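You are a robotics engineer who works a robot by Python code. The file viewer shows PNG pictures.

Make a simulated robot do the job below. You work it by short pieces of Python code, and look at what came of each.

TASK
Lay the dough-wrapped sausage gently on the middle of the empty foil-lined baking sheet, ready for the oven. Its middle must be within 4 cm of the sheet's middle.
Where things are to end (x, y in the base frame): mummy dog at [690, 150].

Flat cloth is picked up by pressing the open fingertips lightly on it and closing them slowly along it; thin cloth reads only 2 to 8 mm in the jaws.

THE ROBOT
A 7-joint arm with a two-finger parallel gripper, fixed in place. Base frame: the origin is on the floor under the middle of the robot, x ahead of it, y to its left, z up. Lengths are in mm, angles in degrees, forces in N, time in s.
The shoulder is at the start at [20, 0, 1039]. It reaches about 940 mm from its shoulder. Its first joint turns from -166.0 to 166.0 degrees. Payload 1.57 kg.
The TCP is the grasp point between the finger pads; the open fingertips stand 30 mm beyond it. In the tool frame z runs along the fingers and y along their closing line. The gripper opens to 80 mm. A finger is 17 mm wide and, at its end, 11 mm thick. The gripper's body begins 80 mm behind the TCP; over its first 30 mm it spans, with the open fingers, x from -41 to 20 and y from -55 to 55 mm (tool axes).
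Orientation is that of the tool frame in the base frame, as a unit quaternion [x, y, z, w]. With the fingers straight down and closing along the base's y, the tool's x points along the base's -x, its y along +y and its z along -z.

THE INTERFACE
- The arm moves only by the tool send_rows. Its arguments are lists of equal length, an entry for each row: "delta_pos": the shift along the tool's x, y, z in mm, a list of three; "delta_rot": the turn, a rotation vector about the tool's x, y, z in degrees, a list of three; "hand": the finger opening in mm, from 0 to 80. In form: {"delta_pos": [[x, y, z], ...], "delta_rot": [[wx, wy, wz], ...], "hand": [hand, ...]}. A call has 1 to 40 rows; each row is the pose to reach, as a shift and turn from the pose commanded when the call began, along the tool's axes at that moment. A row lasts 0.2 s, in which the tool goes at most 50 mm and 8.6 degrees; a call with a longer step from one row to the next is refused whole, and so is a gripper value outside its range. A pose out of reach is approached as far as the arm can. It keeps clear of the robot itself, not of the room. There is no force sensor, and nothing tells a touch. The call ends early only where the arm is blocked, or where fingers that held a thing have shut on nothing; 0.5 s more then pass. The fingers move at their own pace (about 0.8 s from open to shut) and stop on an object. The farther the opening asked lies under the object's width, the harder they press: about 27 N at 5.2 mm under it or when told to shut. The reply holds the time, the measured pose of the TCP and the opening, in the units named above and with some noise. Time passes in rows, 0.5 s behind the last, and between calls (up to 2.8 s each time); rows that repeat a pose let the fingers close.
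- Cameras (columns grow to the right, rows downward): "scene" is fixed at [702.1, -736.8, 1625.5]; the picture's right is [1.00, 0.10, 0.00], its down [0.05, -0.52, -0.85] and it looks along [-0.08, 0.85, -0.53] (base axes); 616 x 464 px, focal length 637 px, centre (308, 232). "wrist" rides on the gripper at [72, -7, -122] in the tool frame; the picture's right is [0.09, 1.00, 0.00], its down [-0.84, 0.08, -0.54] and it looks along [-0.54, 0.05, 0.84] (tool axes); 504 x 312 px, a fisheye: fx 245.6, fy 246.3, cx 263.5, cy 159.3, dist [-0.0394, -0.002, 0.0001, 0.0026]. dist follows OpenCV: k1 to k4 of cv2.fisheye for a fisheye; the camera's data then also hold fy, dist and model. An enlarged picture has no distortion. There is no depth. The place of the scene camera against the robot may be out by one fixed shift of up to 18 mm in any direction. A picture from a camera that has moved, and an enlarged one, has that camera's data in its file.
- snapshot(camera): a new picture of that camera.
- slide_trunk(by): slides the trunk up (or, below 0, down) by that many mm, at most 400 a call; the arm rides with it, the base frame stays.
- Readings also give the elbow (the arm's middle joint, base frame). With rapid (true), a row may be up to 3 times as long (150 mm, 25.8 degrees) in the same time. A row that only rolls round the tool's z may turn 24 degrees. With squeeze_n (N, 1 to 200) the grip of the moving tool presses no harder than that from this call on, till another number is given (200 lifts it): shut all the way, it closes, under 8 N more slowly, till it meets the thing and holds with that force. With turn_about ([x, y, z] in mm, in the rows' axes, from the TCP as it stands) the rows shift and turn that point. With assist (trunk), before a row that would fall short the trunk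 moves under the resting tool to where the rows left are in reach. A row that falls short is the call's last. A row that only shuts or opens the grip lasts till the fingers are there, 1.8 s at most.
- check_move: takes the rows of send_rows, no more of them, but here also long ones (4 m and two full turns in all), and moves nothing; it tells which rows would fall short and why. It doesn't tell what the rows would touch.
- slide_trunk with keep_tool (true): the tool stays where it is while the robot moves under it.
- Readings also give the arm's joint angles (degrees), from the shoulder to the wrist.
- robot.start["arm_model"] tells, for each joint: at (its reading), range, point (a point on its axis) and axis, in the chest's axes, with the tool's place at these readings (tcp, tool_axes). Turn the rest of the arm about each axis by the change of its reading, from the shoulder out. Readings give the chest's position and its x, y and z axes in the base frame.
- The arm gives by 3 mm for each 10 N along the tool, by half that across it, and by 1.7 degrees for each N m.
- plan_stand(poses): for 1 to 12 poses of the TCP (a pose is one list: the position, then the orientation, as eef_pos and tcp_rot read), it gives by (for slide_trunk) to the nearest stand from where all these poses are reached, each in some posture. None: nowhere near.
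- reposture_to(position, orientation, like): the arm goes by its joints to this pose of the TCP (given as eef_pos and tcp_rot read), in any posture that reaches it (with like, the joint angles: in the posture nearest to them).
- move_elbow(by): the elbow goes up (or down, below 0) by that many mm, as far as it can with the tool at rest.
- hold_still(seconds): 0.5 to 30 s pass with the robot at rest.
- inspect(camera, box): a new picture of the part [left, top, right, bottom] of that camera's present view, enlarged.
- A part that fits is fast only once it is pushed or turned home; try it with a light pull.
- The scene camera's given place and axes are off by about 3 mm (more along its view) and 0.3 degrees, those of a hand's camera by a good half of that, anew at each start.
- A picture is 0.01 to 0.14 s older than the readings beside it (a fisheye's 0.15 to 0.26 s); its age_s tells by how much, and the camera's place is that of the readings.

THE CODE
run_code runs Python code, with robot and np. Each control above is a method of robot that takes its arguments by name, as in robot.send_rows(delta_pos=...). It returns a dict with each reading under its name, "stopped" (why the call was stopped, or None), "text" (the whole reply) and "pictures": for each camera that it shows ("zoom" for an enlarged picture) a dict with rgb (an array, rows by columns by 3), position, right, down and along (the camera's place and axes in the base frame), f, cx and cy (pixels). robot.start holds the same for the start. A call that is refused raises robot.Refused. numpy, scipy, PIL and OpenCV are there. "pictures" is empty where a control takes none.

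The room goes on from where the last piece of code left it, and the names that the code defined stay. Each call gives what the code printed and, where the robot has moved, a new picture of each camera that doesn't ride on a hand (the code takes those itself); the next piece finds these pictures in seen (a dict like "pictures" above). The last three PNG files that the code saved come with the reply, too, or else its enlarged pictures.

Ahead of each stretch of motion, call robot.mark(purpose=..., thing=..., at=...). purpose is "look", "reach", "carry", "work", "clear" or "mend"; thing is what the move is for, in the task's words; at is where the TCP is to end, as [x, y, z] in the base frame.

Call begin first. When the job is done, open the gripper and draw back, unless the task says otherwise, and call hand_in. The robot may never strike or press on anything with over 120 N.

Request:
begin()

```text
The code runs in /workdir/runs/start0.
t: 0.0
eef_pos: [348.6, 339.3, 1215.3]
tcp_rot: [0.0, 1.0, 0.0, -0.001]
width: 79.7
joint angles: [-51.7, 14.8, -7.7, 71.2, 1.9, 94.2, 44.4]
elbow: [97.7, 93.7, 1380.4]
trunk travel left (down, up): [-54.0, 61.0]
chest position: [-0.0, 1.0, 1038.8]
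chest axes: [[1.0, -0.0004, 0.0], [0.0004, 1.0, 0.0], [0.0, 0.0, 1.0]]
at 0 s; pictures: scene
```

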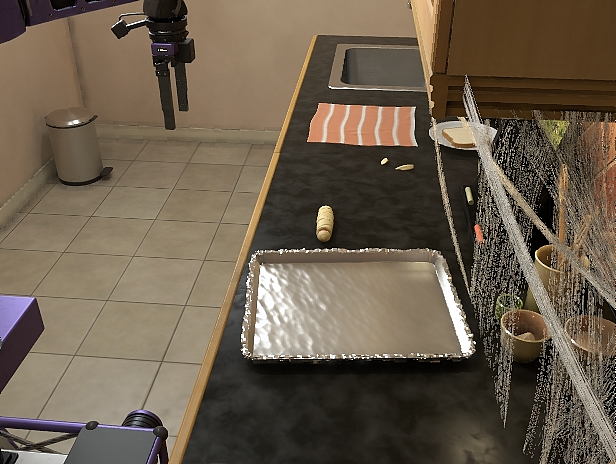

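```python
from PIL import Image
print(robot.start.keys())
print(robot.start['text'])
print(robot.start['arm_model'])
for k,p in robot.start['pictures'].items():
    print(k,{a:b for a,b in p.items() if a!='rgb'})
z1=robot.inspect(camera='scene',box=[275,185,375,260])
z2=robot.inspect(camera='scene',box=[220,180,500,390])
w=robot.snapshot(camera='wrist')
print(w['pictures'].keys())
Image.fromarray(z1['pictures']['zoom']['rgb']).save('z1.png')
Image.fromarray(z2['pictures']['zoom']['rgb']).save('z2.png')
Image.fromarray(w['pictures']['wrist']['rgb']).save('w.png')
for p in (z1['pictures']['zoom'],z2['pictures']['zoom'],w['pictures']['wrist']):
    print({a:b for a,b in p.items() if a!='rgb'}, p['rgb'].shape)
```

```text
dict_keys(['stopped', 'text', 't', 'eef_pos', 'tcp_rot', 'width', 'joint angles', 'elbow', 'trunk travel left (down, up)', 'chest position', 'chest axes', 'pictures', 'arm_model'])
t: 0.0
eef_pos: [348.6, 339.3, 1215.3]
tcp_rot: [0.0, 1.0, 0.0, -0.001]
width: 79.7
joint angles: [-51.7, 14.8, -7.7, 71.2, 1.9, 94.2, 44.4]
elbow: [97.7, 93.7, 1380.4]
trunk travel left (down, up): [-54.0, 61.0]
chest position: [-0.0, 1.0, 1038.8]
chest axes: [[1.0, -0.0004, 0.0], [0.0004, 1.0, 0.0], [0.0, 0.0, 1.0]]
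{'at': [-51.7, 14.75, -7.67, 71.19, 1.95, 94.19, 44.43], 'range': [[-164.0, 164.0], [-84.0, 118.0], [-147.0, 147.0], [2.0, 147.0], [-164.0, 164.0], [-115.0, 115.0], [-172.0, 172.0]], 'point': [[20.0, 0.0, -150.0], [20.0, 0.0, 0.0], [37.0, 21.6, 104.4], [102.0, 96.0, 339.0], [179.0, 173.3, 383.1], [348.6, 339.4, 400.5], [348.6, 339.4, 330.5]], 'axis': [[0.0, 0.0, -1.0], [-0.7848, 0.6198, 0.0], [0.1578, 0.1998, 0.967], [-0.6977, 0.7156, -0.034], [0.7123, 0.698, 0.0729], [-0.6999, 0.7142, -0.0001], [0.0, -0.0001, -1.0]], 'slides': [False, False, False, False, False, False, False], 'tcp': [348.6, 339.4, 175.5], 'tool_axes': [[-1.0, 0.0002, 0.0], [0.0002, 1.0, -0.0001], [0.0, -0.0001, -1.0]]}
scene {'position': array([ 702.1, -736.8, 1625.5]), 'right': array([0.9953, 0.0969, 0.    ]), 'down': array([ 0.051 , -0.5235, -0.8505]), 'along': array([-0.0824,  0.8465, -0.526 ]), 'f': 637.4, 'cx': 308.0, 'cy': 232.0, 'age_s': 0.034}
wrist {'position': array([ 276.4,  333.5, 1335.3]), 'right': array([-0.0929,  0.9957,  0.0013]), 'down': array([0.836 , 0.0774, 0.5431]), 'along': array([ 0.5407,  0.0516, -0.8397]), 'f': 245.6, 'cx': 263.5, 'cy': 159.3, 'fy': 246.3, 'dist': array([-0.0394, -0.002 ,  0.0001,  0.0026]), 'model': 'fisheye', 'age_s': 0.214}
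dict_keys(['wrist'])
{'position': array([ 702.1, -736.8, 1625.5]), 'right': array([0.9953, 0.0969, 0.    ]), 'down': array([ 0.051 , -0.5235, -0.8505]), 'along': array([-0.0824,  0.8465, -0.526 ]), 'f': 3926.5, 'cx': 203.3, 'cy': 290.5, 'age_s': 0.034} (464, 616, 3)
{'position': array([ 702.1, -736.8, 1625.5]), 'right': array([0.9953, 0.0969, 0.    ]), 'down': array([ 0.051 , -0.5235, -0.8505]), 'along': array([-0.0824,  0.8465, -0.526 ]), 'f': 1402.3, 'cx': 193.6, 'cy': 115.4, 'age_s': 0.034} (464, 616, 3)
{'position': array([ 276.4,  333.5, 1335.3]), 'right': array([-0.0929,  0.9957,  0.0013]), 'down': array([0.836 , 0.0774, 0.5431]), 'along': array([ 0.5407,  0.0516, -0.8397]), 'f': 245.6, 'cx': 263.5, 'cy': 159.3, 'fy': 246.3, 'dist': array([-0.0394, -0.002 ,  0.0001,  0.0026]), 'model': 'fisheye', 'age_s': 0.214} (312, 504, 3)
at 0 s; pictures: z1.png, z2.png, w.png
```

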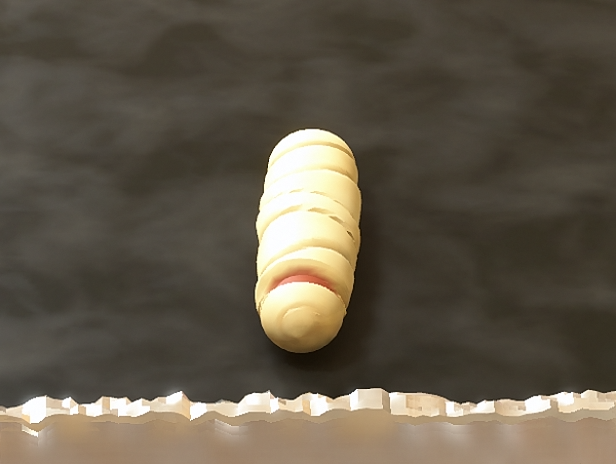

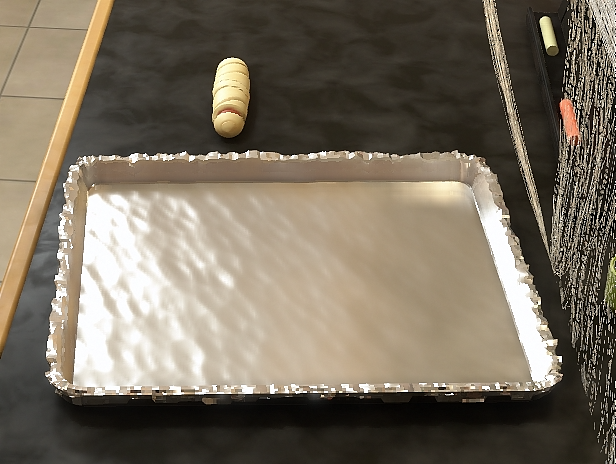

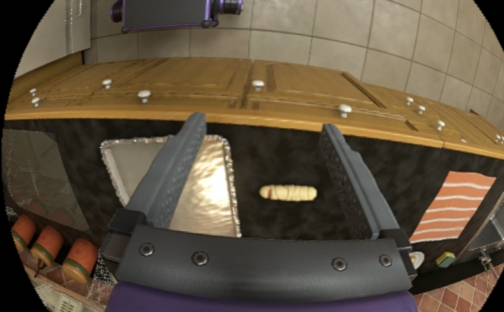

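```python
z3=robot.inspect(camera='wrist',box=[245,165,335,220])
z4=robot.inspect(camera='wrist',box=[90,110,290,245])
z5=robot.inspect(camera='scene',box=[380,0,616,300])
for n,z in (('z3',z3),('z4',z4),('z5',z5)):
    p=z['pictures']['zoom']
    Image.fromarray(p['rgb']).save(n+'.png')
    print({a:b for a,b in p.items() if a!='rgb'}, p['rgb'].shape)
```

```text
{'position': array([ 276.4,  333.5, 1335.3]), 'right': array([-0.0929,  0.9957,  0.0013]), 'down': array([0.836 , 0.0774, 0.5431]), 'along': array([ 0.5407,  0.0516, -0.8397]), 'f': 1308.3, 'cx': 101.1, 'cy': 66.0, 'age_s': 0.214} (504, 504, 3)
{'position': array([ 276.4,  333.5, 1335.3]), 'right': array([-0.0929,  0.9957,  0.0013]), 'down': array([0.836 , 0.0774, 0.5431]), 'along': array([ 0.5407,  0.0516, -0.8397]), 'f': 478.4, 'cx': 449.3, 'cy': 202.1, 'age_s': 0.214} (504, 504, 3)
{'position': array([ 702.1, -736.8, 1625.5]), 'right': array([0.9953, 0.0969, 0.    ]), 'down': array([ 0.051 , -0.5235, -0.8505]), 'along': array([-0.0824,  0.8465, -0.526 ]), 'f': 985.9, 'cx': 139.6, 'cy': 358.8, 'age_s': 0.034} (464, 616, 3)
at 0 s; pictures: z3.png, z4.png, z5.png
```

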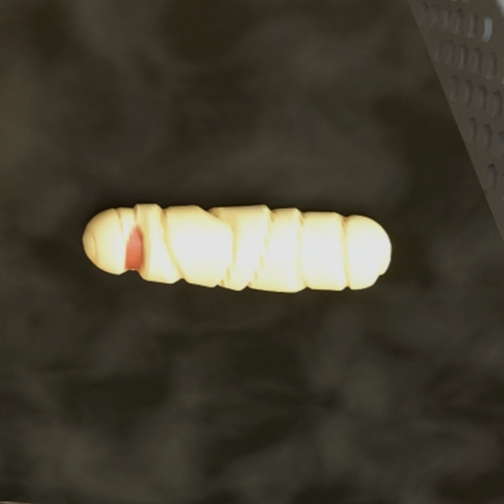

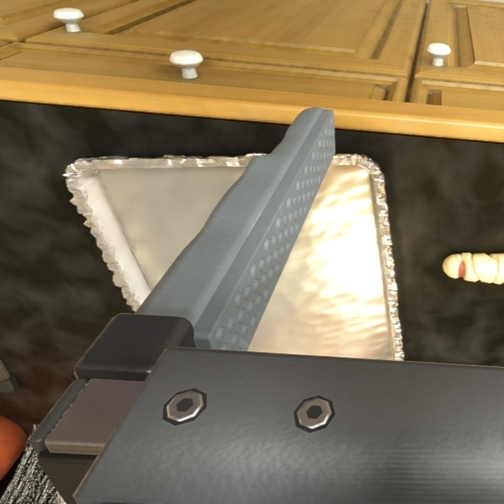

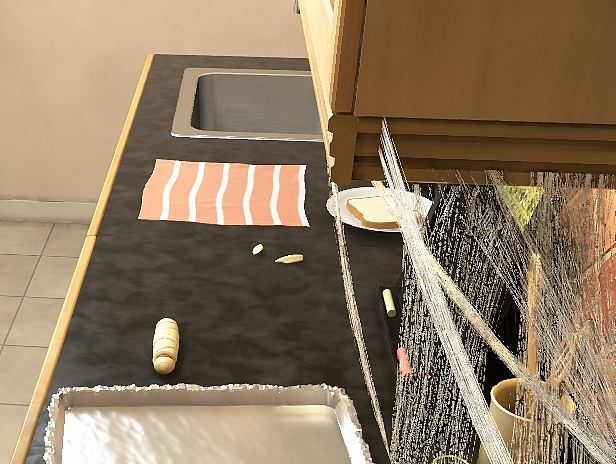

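```python
import cv2
from scipy.spatial.transform import Rotation as R
np.set_printoptions(precision=1,suppress=True)
def ray(p,u,v):
    if p.get('model')=='fisheye':
        K=np.array([[p['f'],0,p['cx']],[0,p['fy'],p['cy']],[0,0,1]])
        x,y=cv2.fisheye.undistortPoints(np.array([[[u,v]]],float),K,np.array(p['dist']))[0,0]
    else:
        x=(u-p['cx'])/p['f'];y=(v-p['cy'])/p['f']
    d=p['along']+x*p['right']+y*p['down']
    return np.array(p['position'],float),d/np.linalg.norm(d)
def tri(*rays):
    A=np.zeros((3,3));b=np.zeros(3)
    for o,d in rays:
        M=np.eye(3)-np.outer(d,d);A+=M;b+=M@o
    X=np.linalg.solve(A,b)
    return X,[round(float(np.linalg.norm(np.cross(X-o,d))),1) for o,d in rays]
def onz(r,z):
    o,d=r;return o+d*(z-o[2])/d[2]
P1,P2,P3,P4,P5=[z['pictures']['zoom'] for z in (z1,z2,z3,z4,z5)]
print('head',tri(ray(P1,302,314),ray(P3,115,241)))
print('tail',tri(ray(P1,312,167),ray(P3,355,252)))
print('face',tri(ray(P1,303,279),ray(P3,134,250)))
print('rim far left',tri(ray(P2,78,160),ray(P4,372,162)))
print('rim near left',tri(ray(P2,52,385),ray(P4,72,166)))
for z in (880,900,920,940):
    print(z,[onz(ray(P2,*uv),z) for uv in ((72,157),(490,154),(566,392),(46,393))])
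```

```text
head (array([625.8, 373.1, 926.8]), [2.0, 2.0])
tail (array([622.2, 471.7, 926.9]), [1.8, 1.8])
face (array([624.6, 381. , 934.6]), [3.2, 3.2])
rim far left (array([497.5, 282.6, 937.6]), [2.9, 2.9])
rim near left (array([527.6,  -1.3, 935.7]), [1.5, 1.5])
880 [array([476. , 375.7, 880. ]), array([877.7, 420.1, 880. ]), array([908.4,  89.5, 880. ]), array([512. ,  49.8, 880. ])]
900 [array([482. , 345.8, 900. ]), array([872.9, 389. , 900. ]), array([902.9,  67.4, 900. ]), array([517.1,  28.7, 900. ])]
920 [array([488.1, 316. , 920. ]), array([868.2, 358. , 920. ]), array([897.3,  45.2, 920. ]), array([522.2,   7.6, 920. ])]
940 [array([494.2, 286.1, 940. ]), array([863.5, 327. , 940. ]), array([891.8,  23. , 940. ]), array([527.3, -13.5, 940. ])]
at 0 s; pictures: none, as the robot has not moved
```

```python
from scipy.spatial.transform import Slerp
R0=R.from_quat([0,1,0,0])
def down(yaw): return R.from_euler('z',yaw,degrees=True)*R0
cmd={'p':np.array(robot.start['eef_pos'],float),'R':R.from_quat(robot.start['tcp_rot'])}
def rows(ps,Rs,hs):
    Ri=cmd['R'].inv()
    return dict(delta_pos=[Ri.apply(np.array(p)-cmd['p']).tolist() for p in ps],
                delta_rot=[(Ri*r).as_rotvec(degrees=True).tolist() for r in Rs],hand=[float(h) for h in hs])
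def send(ps,Rs,hs,**k):
    r=robot.send_rows(**rows(ps,Rs,hs),**k)
    cmd['p']=np.array(ps[-1],float);cmd['R']=Rs[-1]
    print(r['text']);print('stopped',r['stopped'])
    return r
def ease(n):
    t=np.arange(1,n+1)/n
    return 0.5-0.5*np.cos(np.pi*t)
def bez(C,s):
    C=[np.array(c,float) for c in C]
    while len(C)>1: C=[a*(1-s)+b*s for a,b in zip(C[:-1],C[1:])]
    return C[0]
pre=np.array([624,422,1015.]);Rg=down(-88)
s=ease(18)
ps=[bez([cmd['p'],[600,415,1130],pre],x) for x in s]
sl=Slerp([0,1],R.concatenate([cmd['R'],Rg]))
Rs=[sl(x) for x in s]
hs=[80]*6+[64]*12
print(robot.check_move(**rows(ps,Rs,hs))['text'])
print(robot.check_move(**rows(ps+[[624,422,944],[624,422,1020],[690,150,1020],[690,150,946]],Rs+[Rg]*4,hs+[64]*4))['text'])
```

```text
would fall short: row 9, 10, 11, 12, 13, 14, 15, 16, 17, 18 (row 9: the arm is stretched; short by 24.0 mm and 6.0 degrees; no clear posture reaches the last pose from here; it does with the tool turned by [22.0, -20.0, 0.0] degrees about the base axes; with assist the robot looks for a place from which the rows are in reach)
would fall short: row 9, 10, 11, 12, 13, 14, 15, 16, 17, 18, 19, 20, 21 (row 9: the arm is stretched; short by 24.0 mm and 6.0 degrees; another posture of the arm reaches the last pose; with assist the robot looks for a place from which the rows are in reach)
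at 0 s; pictures: scene
```

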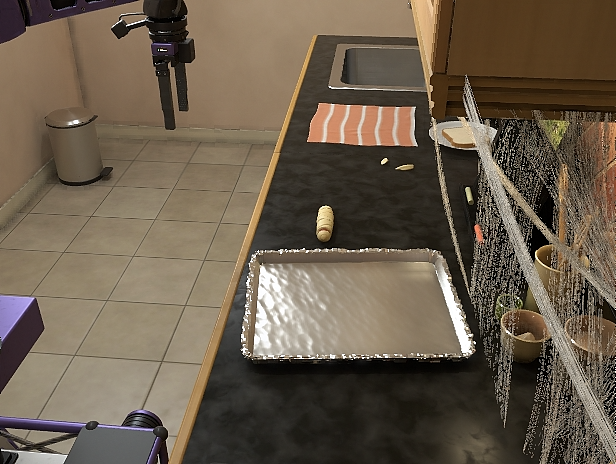

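```python
def ori(yaw,tilt): return down(yaw)*R.from_euler('y',tilt,degrees=True)
print(ori(-88,30).as_matrix().round(2).tolist())
S=np.array([624,422,927.])
for tilt in (20,25,30,35):
    Rg=ori(-88,tilt);zt=Rg.apply([0,0,1])
    g=S-zt*18
    pre=g-zt*75
    pl=g+[66,-272,3]
    s=ease(18)
    ps=[bez([cmd['p'],pre-zt*90+[-60,0,0],pre],x) for x in s]
    sl=Slerp([0,1],R.concatenate([cmd['R'],Rg]))
    Rs=[sl(x) for x in s]
    ex=[g,g+[0,-10,60],pl+[0,10,60],pl]
    print(tilt,g,robot.check_move(**rows(ps+ex,Rs+[Rg]*4,hs+[64]*4))['text'])
    print(robot.plan_stand(poses=[list(p)+list(Rg.as_quat()) for p in [pre]+ex])['text'])
```

```text
[[-0.03, 1.0, -0.02], [0.87, 0.03, 0.5], [0.5, 0.0, -0.87]]
20 [624.2 415.8 943.9] every row is in reach
by: None
25 [624.3 414.4 943.3] every row is in reach
by: None
30 [624.3 413.  942.6] every row is in reach
by: None
35 [624.4 411.7 941.7] every row is in reach
by: None
at 0 s; pictures: scene
```

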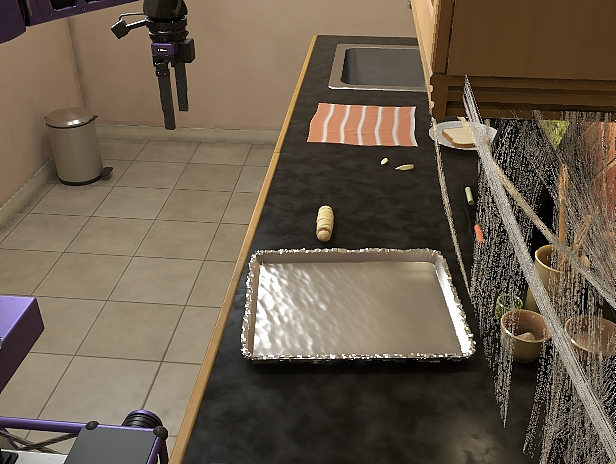

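```python
Rg=ori(-88,30);zt=Rg.apply([0,0,1])
g=S-zt*18; pre=g-zt*75
s=ease(19)
ps=[bez([cmd['p'],pre-zt*90+[-60,0,0],pre],x) for x in s]
sl=Slerp([0,1],R.concatenate([cmd['R'],Rg]))
Rs=[sl(x) for x in s]
hs=[80]*7+[64]*12
robot.mark(purpose='reach',thing='dough-wrapped sausage',at=[round(float(v),1) for v in g])
r=send(ps,Rs,hs)
w=robot.snapshot(camera='wrist');W=w['pictures']['wrist']
Image.fromarray(W['rgb']).resize((1008,624),Image.LANCZOS).save('w.png')
print(cmd['p'],cmd['R'].as_quat().round(3).tolist())
```

```text
t: 4.0
eef_pos: [625.1, 375.8, 1007.4]
tcp_rot: [0.67, 0.696, 0.179, -0.185]
width: 64.2
joint angles: [-28.2, 54.6, -12.6, 44.6, 40.0, 74.2, 100.8]
elbow: [299.7, 139.6, 1220.6]
joints allow a turn about the tool's z of: [70.0, -290.0]
trunk travel left (down, up): [-54.0, 61.0]
chest position: [-0.1, 1.0, 1038.8]
chest axes: [[1.0, 0.0, 0.0001], [0.0, 1.0, 0.0], [-0.0001, 0.0, 1.0]]
stopped None
[ 625.6  375.5 1007.5] [0.671, 0.695, 0.18, -0.186]
at 4 s; pictures: scene, w.png
```

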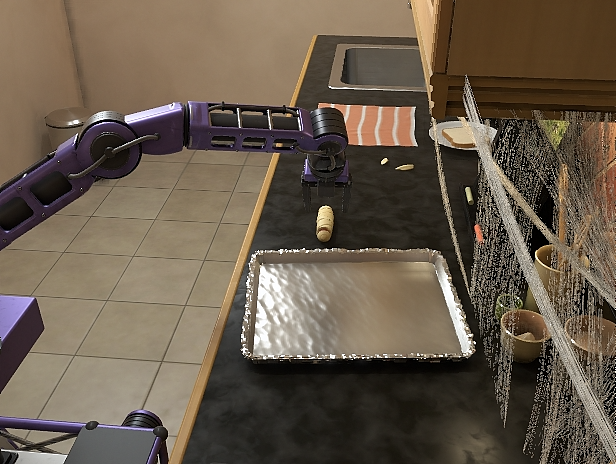

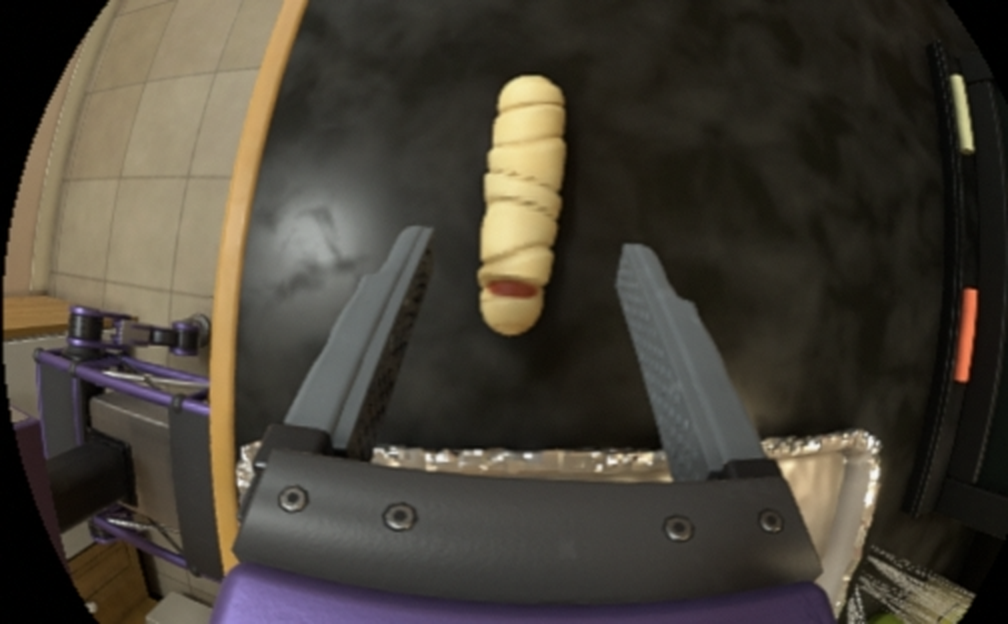

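```python
P6=robot.inspect(camera='wrist',box=[185,25,340,180])['pictures']['zoom']
P7=robot.inspect(camera='scene',box=[275,170,375,250])['pictures']['zoom']
Image.fromarray(P6['rgb']).save('z6.png');Image.fromarray(P7['rgb']).save('z7.png')
for p in (P6,P7): print({a:(b.tolist() if hasattr(b,'tolist') else b) for a,b in p.items() if a!='rgb'})
def mask(p,seed=None):
    a=p['rgb'].astype(int)
    m=((a[...,0]>135)&((a[...,0]-a[...,2]>25)|(a[...,0]>240))).astype(np.uint8)
    m=cv2.morphologyEx(m,cv2.MORPH_CLOSE,np.ones((5,5),np.uint8))
    n,l,st,c=cv2.connectedComponentsWithStats(m)
    k=l[seed[1],seed[0]]
    return (l==k).astype(np.uint8)
def contour(p,seed):
    c=max(cv2.findContours(mask(p,seed),cv2.RETR_EXTERNAL,cv2.CHAIN_APPROX_NONE)[0],key=len)[:,0]
    return np.array([ray(p,u+.5,v+.5)[1] for u,v in c[::4]]),np.array(p['position'])
def proj(p,X):
    d=np.array(X)-p['position'];z=d@p['along']
    return np.array([p['cx']+p['f']*(d@p['right'])/z,p['cy']+p['f']*(d@p['down'])/z])
from scipy.optimize import least_squares
C=[contour(P3,(240,245)),contour(P6,tuple(proj(P6,S).astype(int))),contour(P1,(310,240))]
def dseg(D,o,a,b):
    t=np.linspace(0,1,120)[:,None];X=a+(b-a)*t-o
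    return np.linalg.norm(np.cross(D[:,None],X[None]),axis=2).min(1)
for idx in ([0,1],[1,2],[0,2],[0,1,2]):
    f=least_squares(lambda x:np.concatenate([dseg(*C[i],x[:3],x[3:6])-x[6] for i in idx]),[626,373,927,622,472,927,16])
    print(idx,f.x,np.std(f.fun).round(2))
Rm=R.from_quat(r['tcp_rot'])
for sy in (-1,1):
    for sx in (-1,1):
        X=np.array(r['eef_pos'])+Rm.apply([sx*8.5,sy*32,30]);print(proj(P6,X),proj(P7,X))
```

```text
{'position': [617.0, 377.6, 1149.2], 'right': [0.9919, 0.1184, 0.0466], 'down': [0.1159, -0.9918, 0.0525], 'along': [0.0524, -0.0467, -0.9975], 'f': 674.9, 'cx': 255.4, 'cy': 440.0, 'age_s': 0.221}
{'position': [702.1, -736.8, 1625.5], 'right': [0.9953, 0.0969, 0.0], 'down': [0.051, -0.5235, -0.8505], 'along': [-0.0824, 0.8465, -0.526], 'f': 3697.0, 'cx': 209.4, 'cy': 359.6, 'age_s': 0.041}
[0, 1] [755.9 483.  768.2 752.4 439.7 778.3 143. ] 18.11
[1, 2] [623.8 372.5 932.9 624.7 457.4 940.8  12.9] 5.12
[0, 2] [ 332.4  348.4 1268.8  634.6  345.9  968.1   18.8] 4.25
[0, 1, 2] [736.5 442.4 825.1 750.2 489.2 722.1 133.3] 19.06
[130.8 375.2] [208.6 245.9]
[130.4 311.9] [211.  204.3]
[381.2 395.9] [391.1 251.2]
[394.7 335. ] [392.4 209.4]
at 4 s; pictures: z6.png, z7.png
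```

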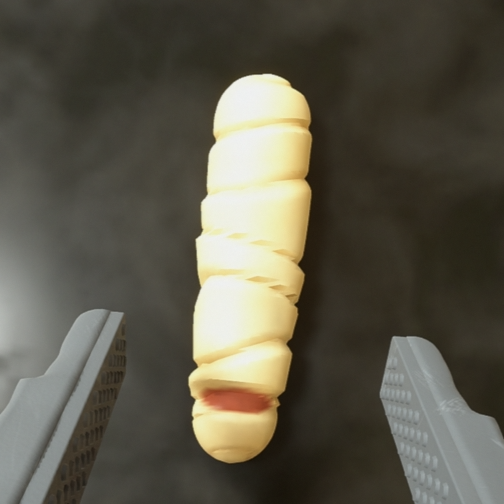

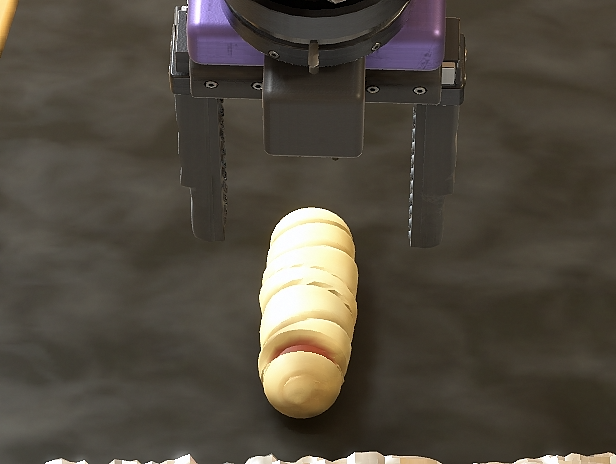

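```python
print('head',tri(ray(P6,235,421),ray(P3,116,241)))
print('tail',tri(ray(P6,262,121),ray(P3,354,252)))
print('face',tri(ray(P6,236,400),ray(P3,134,250)))
def cc(p,pts): return np.array([ray(p,u,v)[1] for u,v in pts]),np.array(p['position'])
C=[cc(P3,[(83,240),(90,219),(110,208),(150,204),(190,206),(245,205),(285,208),(320,212),(360,215),(383,228),(392,252),(380,276),(358,289),(325,290),(280,292),(235,289),(200,285),(160,282),(112,273),(92,262)]),
   cc(P6,[(262,74),(232,83),(215,115),(209,160),(202,210),(197,255),(194,325),(189,380),(192,425),(205,452),(232,463),(262,452),(278,415),(291,360),(298,315),(304,275),(309,210),(311,150),(310,110),(290,84)])]
f=least_squares(lambda x:np.concatenate([dseg(*c,x[:3],x[3:6])-x[6] for c in C]),[626,373,927,622,472,927,16])
print(f.x,np.std(f.fun))
# scene-camera shift from the finger tips
print('tip L',tri(ray(P6,124,313),ray(P7,225,202)))
for uv,X in (((224,240),[-8.5,-32,30]),((410,246),[-8.5,32,30])):
    X=np.array(r['eef_pos'])+Rm.apply(X);o,d=ray(P7,*uv);print('shift',(X-o)-d*((X-o)@d))
```

```text
head (array([621.2, 372.5, 929.2]), [0.2, 0.2])
tail (array([618.6, 469.3, 928.6]), [0.3, 0.3])
face (array([620.6, 379.4, 934.7]), [0.0, 0.0])
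[621.  375.9 929.3 619.3 467.2 927.9  16.1] 0.9405508874752352
tip L (array([594.3, 396.1, 987.7]), [3.1, 3.1])
shift [-5.3 -1.5 -1.8]
shift [-6.5 -1.2 -1.7]
at 4 s; pictures: none, as the robot has not moved
```

```python
P8=robot.inspect(camera='wrist',box=[85,40,175,200])['pictures']['zoom']
Image.fromarray(P8['rgb']).save('z8.png')
a=P4['rgb'].astype(int);e1=[]
for u in (20,100,200,380,440,490):
    col=a[:150,u];v=np.max(np.where((col[:,0]>110)&(col[:,0]-col[:,2]>50))[0]);e1.append((u+.5,v+1))
a=P8['rgb'].astype(int);e2=[]
for v in (60,160,260,360):
    row=a[v];u=np.max(np.where((row[:,0]>110)&(row[:,0]-row[:,2]>60))[0]);e2.append((u+1,v+.5))
print(e1,e2)
for z in (900,905,910,915,920):
    A=np.array([onz(ray(P4,*e),z) for e in e1]);B=np.array([onz(ray(P8,*e),z) for e in e2])
    pa=np.polyfit(A[:,1],A[:,0],1);pb=np.polyfit(B[:,1],B[:,0],1)
    print(z,round(pa[0],3),round(pb[0],3),np.polyval(pa,380).round(1),np.polyval(pb,380).round(1))
```

```text
[(20.5, np.int64(101)), (100.5, np.int64(108)), (200.5, np.int64(117)), (380.5, np.int64(132)), (440.5, np.int64(137)), (490.5, np.int64(142))] [(np.int64(306), 60.5), (np.int64(296), 160.5), (np.int64(285), 260.5), (np.int64(275), 360.5)]
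900 0.002 0.016 481.1 466.5
905 0.002 0.016 478.7 469.6
910 0.002 0.016 476.4 472.6
915 0.002 0.016 474.0 475.6
920 0.002 0.016 471.7 478.6
at 4 s; pictures: z8.png
```

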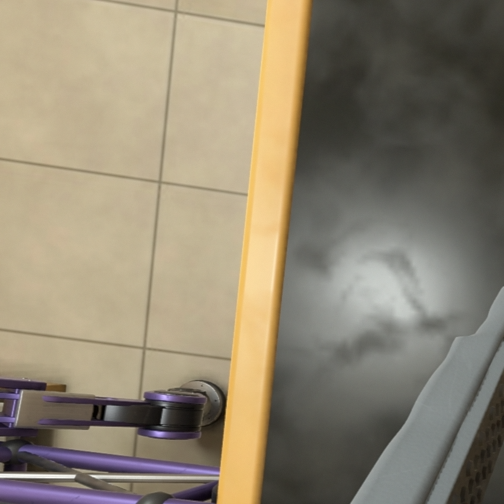

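```python
Rg=ori(-88.7,30);zt=Rg.apply([0,0,1])
g=np.array([620.6,411.2,946.5])
p0=cmd['p'].copy();s=ease(8)
sl=Slerp([0,1],R.concatenate([cmd['R'],Rg]))
ps=[bez([p0,g-zt*35,g],x) for x in s]+[g]
Rs=[sl(x) for x in s]+[Rg]
robot.mark(purpose='reach',thing='dough-wrapped sausage',at=g.tolist())
r=send(ps,Rs,[64]*8+[0],squeeze_n=8)
W2=robot.snapshot(camera='wrist');print(W2['text']);W2=W2['pictures']['wrist']
Image.fromarray(W2['rgb']).resize((1008,624),Image.LANCZOS).save('w.png')
P9=robot.inspect(camera='scene',box=[275,180,375,260])['pictures']['zoom']
Image.fromarray(P9['rgb']).save('z9.png')
```

```text
t: 8.9
eef_pos: [621.6, 411.2, 947.5]
tcp_rot: [0.675, 0.691, 0.181, -0.185]
width: 26.1
joint angles: [-30.9, 58.8, -11.6, 46.5, 40.6, 67.1, 101.1]
elbow: [305.9, 158.7, 1196.1]
joints allow a turn about the tool's z of: [70.0, -290.0]
trunk travel left (down, up): [-54.0, 61.0]
chest position: [-0.0, 1.0, 1038.8]
chest axes: [[1.0, 0.0, 0.0], [0.0, 1.0, 0.0], [0.0, 0.0, 1.0]]
stopped None
taken
at 9 s; pictures: scene, w.png, z9.png
```

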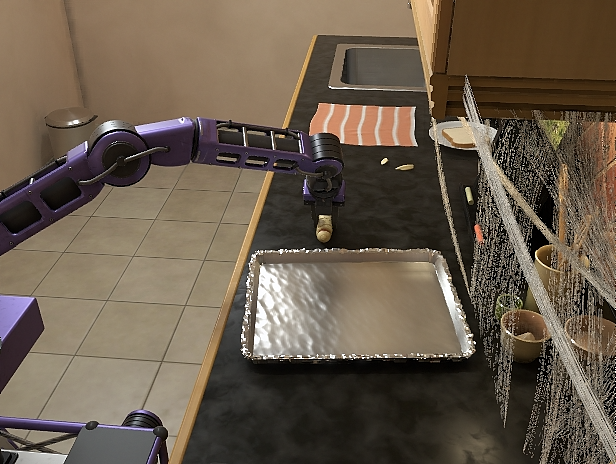

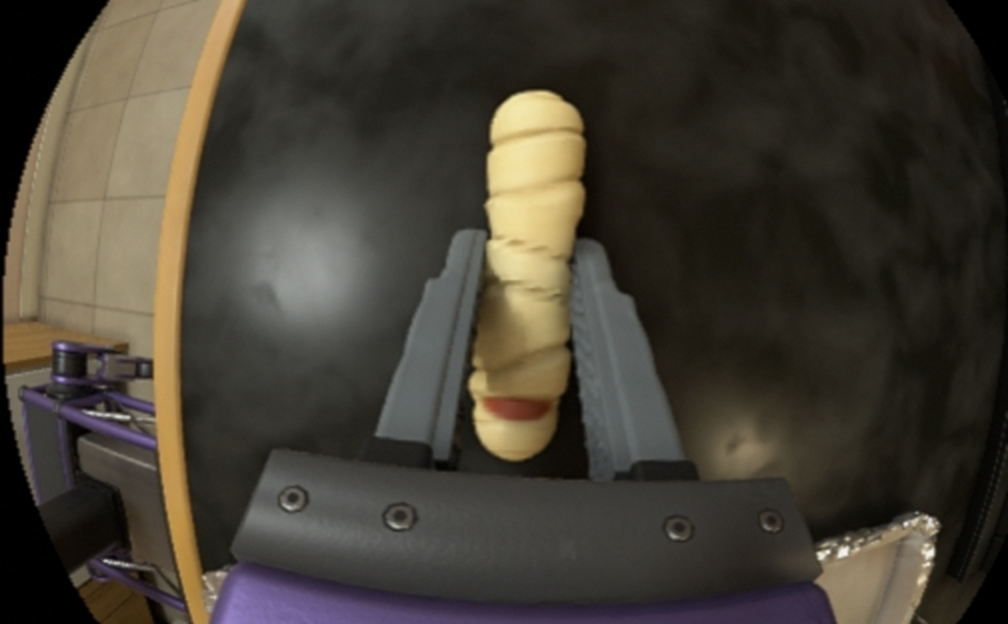

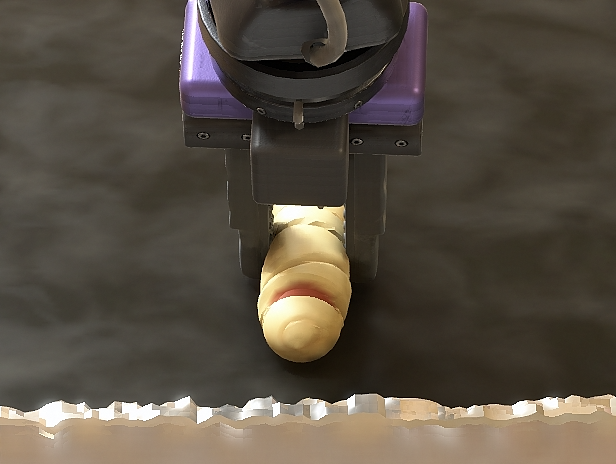

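```python
pl=np.array([690.3,142,949.]);hov=pl+[0,0,20]
s=ease(20)
ps=[bez([g,g+[0,0,70],g+[5,-30,85],hov+[-10,50,50],hov+[0,0,40],hov],x) for x in s]
print(np.array(ps))
c=robot.check_move(**rows(ps+[pl],[Rg]*21,[0]*21))['text'];print(c)
if 'every row is in reach' in c:
    robot.mark(purpose='carry',thing='dough-wrapped sausage',at=pl.tolist())
    r=send(ps,[Rg]*20,[0]*20)
    W3=robot.snapshot(camera='wrist')['pictures']['wrist']
    Image.fromarray(W3['rgb']).resize((1008,624),Image.LANCZOS).save('w.png')
    P10=robot.inspect(camera='scene',box=[305,255,405,335])['pictures']['zoom']
    Image.fromarray(P10['rgb']).save('z10.png')
```

```text
[[ 620.6  411.2  948.6]
 [ 620.6  411.   954.7]
 [ 620.8  410.1  964. ]
 [ 621.4  407.5  975.1]
 [ 622.8  401.6  986.8]
 [ 625.5  390.7  997.7]
 [ 630.   373.2 1006.6]
 [ 636.4  348.6 1013. ]
 [ 644.6  317.7 1016.4]
 [ 653.9  282.8 1017.1]
 [ 663.3  247.4 1015.4]
 [ 671.9  214.9 1011.6]
 [ 679.   187.9 1006.2]
 [ 684.1  167.9  999.8]
 [ 687.3  154.7  992.7]
 [ 689.1  147.2  985.6]
 [ 690.   143.6  979.1]
 [ 690.2  142.3  973.7]
 [ 690.3  142.   970.2]
 [ 690.3  142.   969. ]]
every row is in reach
t: 13.1
eef_pos: [690.0, 141.6, 968.6]
tcp_rot: [0.675, 0.691, 0.181, -0.185]
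width: 26.3
joint angles: [-7.5, 58.3, -13.5, 44.0, 41.8, 81.8, 81.6]
elbow: [343.2, 35.1, 1196.9]
joints allow a turn about the tool's z of: [90.0, -270.0]
trunk travel left (down, up): [-54.0, 61.0]
chest position: [-0.0, 1.0, 1038.7]
chest axes: [[1.0, 0.0, -0.0001], [0.0, 1.0, 0.0], [0.0001, 0.0, 1.0]]
stopped None
at 13 s; pictures: scene, w.png, z10.png
```

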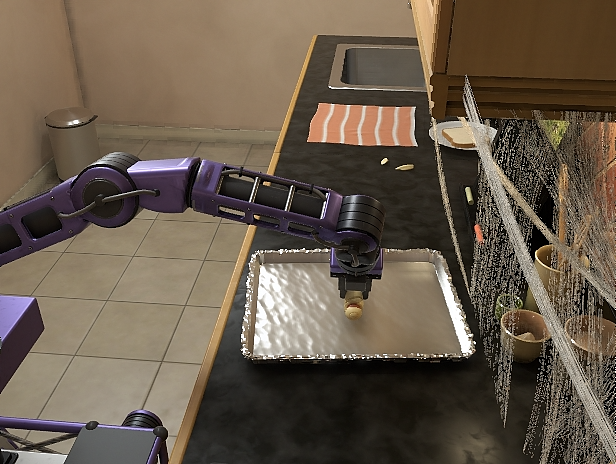

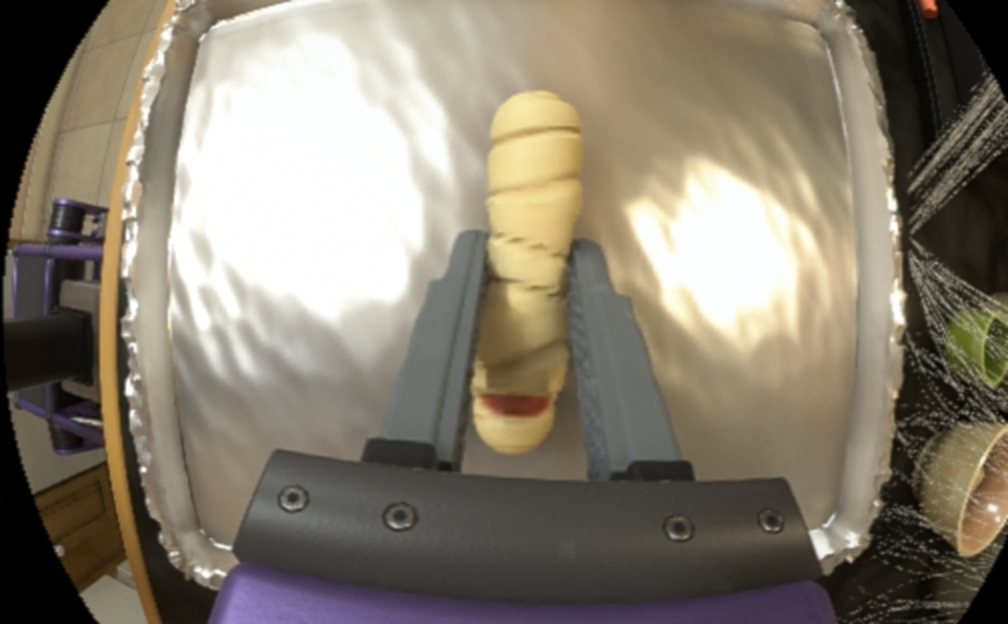

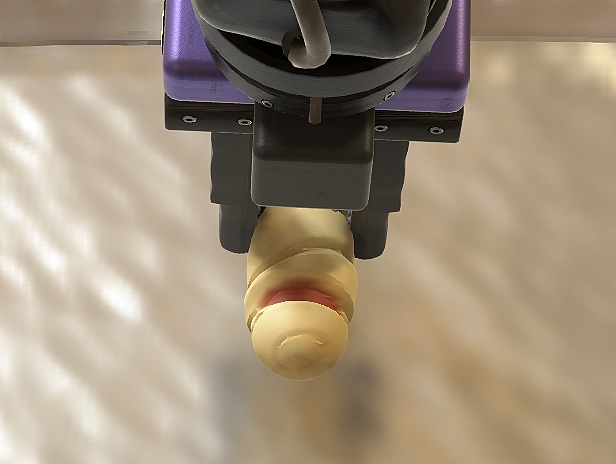

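```python
sh=np.array([-5.5,-1.4,-1.8])
def rs(p,u,v):
    o,d=ray(p,u,v);return o+sh,d
print('floor FL',tri(ray(W3,206/2,30/2),rs(P2,90,187)))
print('floor FR',tri(ray(W3,818/2,29/2),rs(P2,467,184)))
for z in (910,915,920):
    print(z,'wrist L,R',onz(ray(W3,172/2,240/2),z),onz(ray(W3,856/2,240/2),z),'far',onz(ray(W3,250/2,11/2),z),onz(ray(W3,780/2,14/2),z))
    print('   scene L,R',onz(rs(P2,82,270),z),onz(rs(P2,497,270),z),'far',onz(rs(P2,130,184),z),onz(rs(P2,430,181),z))
print('head now',tri(ray(W3,513/2,417/2),rs(P10,300,332)))
print('head at grasp',tri(ray(W2,515/2,421/2),rs(P9,301,324)))
print('face now',tri(ray(W3,515/2,405/2),rs(P10,301,298)))
print('face at grasp',tri(ray(W2,518/2,408/2),rs(P9,303,292)))
```

```text
floor FL (array([506.7, 270.1, 916.4]), [0.7, 0.7])
floor FR (array([838.7, 311.3, 913.1]), [1.2, 1.2])
910 wrist L,R [513.  155.4 910. ] [857.7 191.  910. ] far [530.2 281.3 910. ] [813.2 312.4 910. ]
   scene L,R [517.  161.3 910. ] [856.2 194.3 910. ] far [539.4 288.5 910. ] [807.3 319.3 910. ]
915 wrist L,R [517.3 155.1 915. ] [853.3 189.8 915. ] far [534.  277.9 915. ] [810.  308.2 915. ]
   scene L,R [518.2 155.  915. ] [855.  187.7 915. ] far [540.5 281.3 915. ] [806.5 311.9 915. ]
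920 wrist L,R [521.5 154.8 920. ] [849.  188.6 920. ] far [537.8 274.4 920. ] [806.7 304.  920. ]
   scene L,R [519.5 148.7 920. ] [853.9 181.2 920. ] far [541.6 274.1 920. ] [805.8 304.5 920. ]
head now (array([690.5, 102.2, 948.1]), [1.1, 1.1])
head at grasp (array([621.2, 370.4, 927.4]), [0.1, 0.1])
face now (array([690.3, 108.2, 955.7]), [1.0, 1.0])
face at grasp (array([621.3, 377.2, 936.6]), [0.1, 0.1])
at 13 s; pictures: none, as the robot has not moved
```

```python
pl=np.array([690.3,142,948.3])
robot.mark(purpose='carry',thing='dough-wrapped sausage',at=pl.tolist())
p0=cmd['p'].copy()
ps=[p0+(pl-p0)*x for x in (0.1,0.32,0.56,0.75,0.88,0.96,1)]
r=send(ps,[Rg]*7,[0]*7)
W4=robot.snapshot(camera='wrist')['pictures']['wrist']
Image.fromarray(W4['rgb']).resize((1008,624),Image.LANCZOS).save('w.png')
P11=robot.inspect(camera='scene',box=[305,265,405,345])['pictures']['zoom']
Image.fromarray(P11['rgb']).save('z11.png')
```

```text
t: 14.7
eef_pos: [691.3, 141.8, 948.2]
tcp_rot: [0.675, 0.691, 0.181, -0.185]
width: 26.2
joint angles: [-7.6, 59.0, -13.1, 45.9, 42.0, 79.5, 80.2]
elbow: [347.8, 37.6, 1196.9]
joints allow a turn about the tool's z of: [90.0, -270.0]
trunk travel left (down, up): [-54.0, 61.0]
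chest position: [-0.1, 1.0, 1038.7]
chest axes: [[1.0, 0.0, 0.0002], [0.0, 1.0, 0.0], [-0.0002, 0.0, 1.0]]
stopped None
at 15 s; pictures: scene, w.png, z11.png
```

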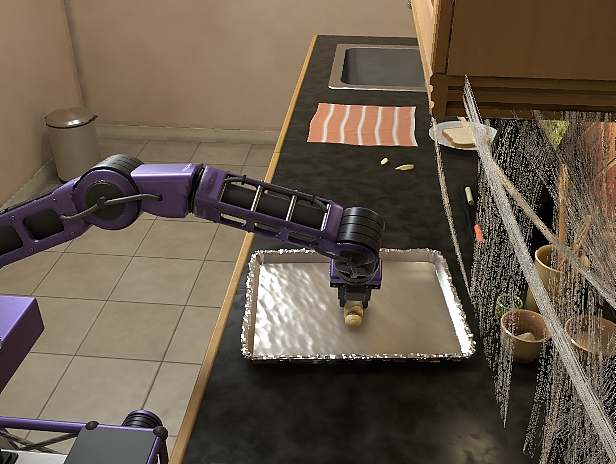

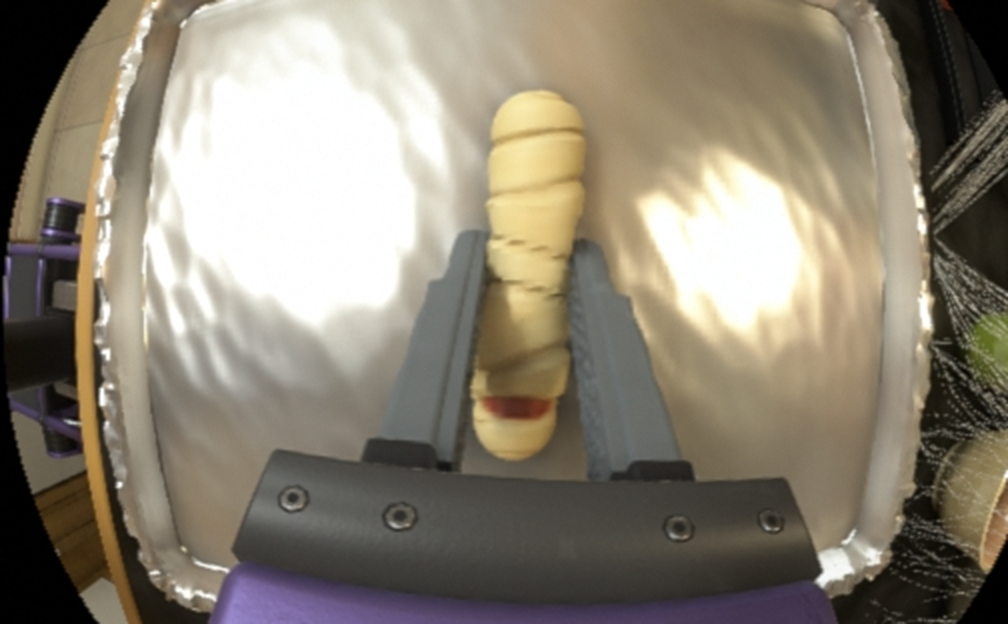

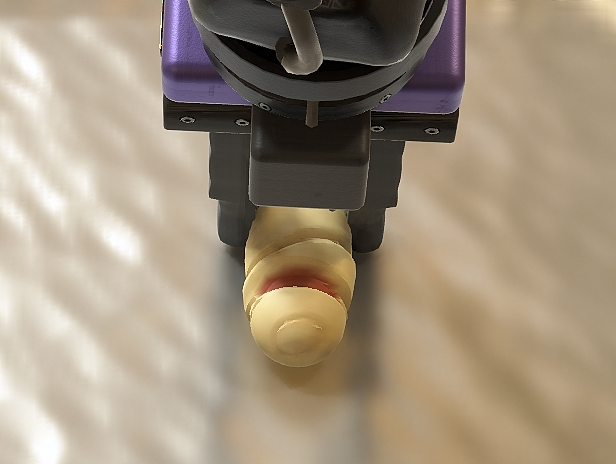

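```python
end=np.array([570,125,1085.])
ps=[pl,pl]+[bez([pl,pl-zt*50,pl+[-10,-25,100],end],x) for x in ease(12)]
hs=[36,60]+[60]*2+[80]*10
c=robot.check_move(**rows(ps,[Rg]*14,hs))['text'];print(c)
if 'every row is in reach' in c:
    robot.mark(purpose='clear',thing='dough-wrapped sausage',at=end.tolist())
    r=send(ps,[Rg]*14,hs)
    W5=robot.snapshot(camera='wrist')['pictures']['wrist']
    Image.fromarray(W5['rgb']).resize((1008,624),Image.LANCZOS).save('w.png')
    P12=robot.inspect(camera='scene',box=[220,180,500,390])['pictures']['zoom']
    Image.fromarray(P12['rgb']).save('z12.png')
```

```text
every row is in reach
t: 18.4
eef_pos: [568.6, 124.4, 1084.9]
tcp_rot: [0.675, 0.69, 0.18, -0.186]
width: 79.8
joint angles: [-12.1, 29.7, -16.4, 76.5, 38.7, 79.8, 77.7]
elbow: [228.0, 33.5, 1334.1]
joints allow a turn about the tool's z of: [100.0, -310.0]
trunk travel left (down, up): [-54.0, 61.0]
chest position: [0.6, -0.7, 1040.1]
chest axes: [[1.0, 0.0, -0.0001], [0.0, 1.0, 0.0], [0.0001, 0.0, 1.0]]
stopped None
at 18 s; pictures: scene, w.png, z12.png
```

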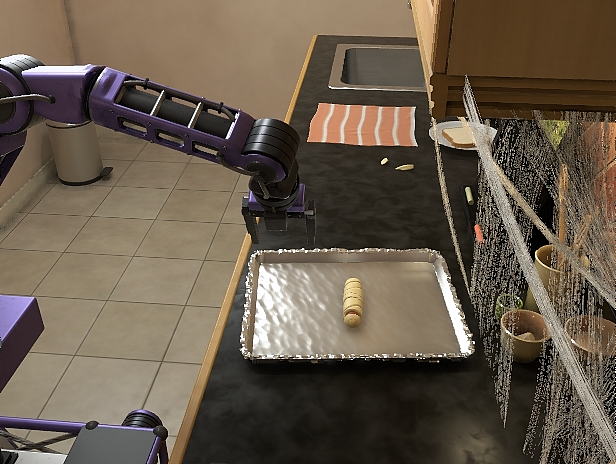

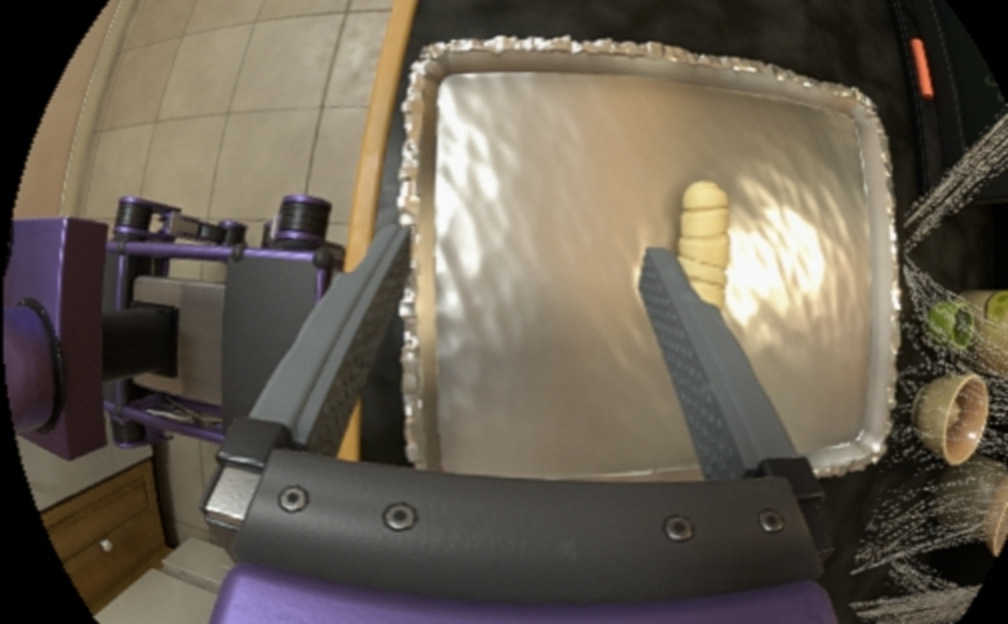

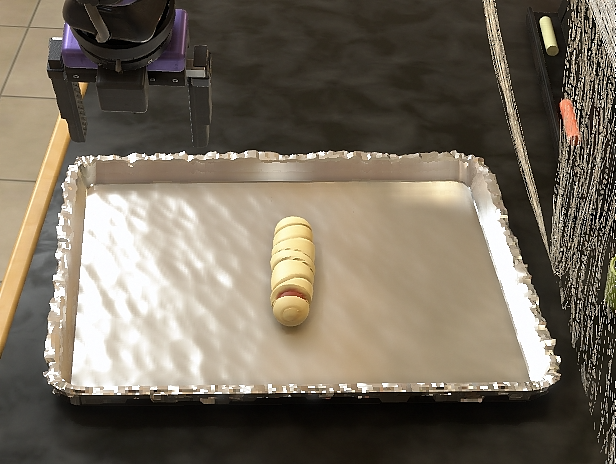

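```python
h=onz(rs(P12,291,308),929);t=onz(rs(P12,293,234),929);m=(h+t)/2
cs=np.mean([onz(rs(P12,*uv),938) for uv in ((70,157),(488,154),(564,392),(44,393))],0)
print('sausage',m,'sheet',cs,np.linalg.norm((m-cs)[:2]))
G=lambda p:cv2.cvtColor(p['rgb'],cv2.COLOR_RGB2GRAY)
for n,(a,b,c_,d) in {'sheet NL':(40,350,110,410),'sheet FR':(440,145,510,200),'chalk':(530,10,590,150)}.items():
    res=cv2.matchTemplate(G(P12)[b-8:d+8,a-8:c_+8],G(P2)[b:d,a:c_],cv2.TM_CCOEFF_NORMED)
    print(n,np.array(cv2.minMaxLoc(res)[3])-8)
P13=robot.inspect(camera='scene',box=[305,265,405,345])['pictures']['zoom']
Image.fromarray(P13['rgb']).save('z13.png')
```

```text
sausage [688.8 154.  929. ] sheet [687.1 154.4 938. ] 1.7609774721944835
sheet NL [-2  0]
sheet FR [-1  0]
chalk [0 0]
at 18 s; pictures: z13.png
```

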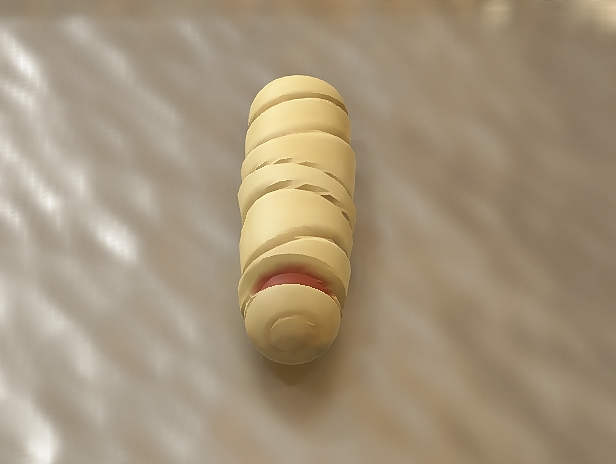

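Request:
hand_in()

```text
Handed in.
```

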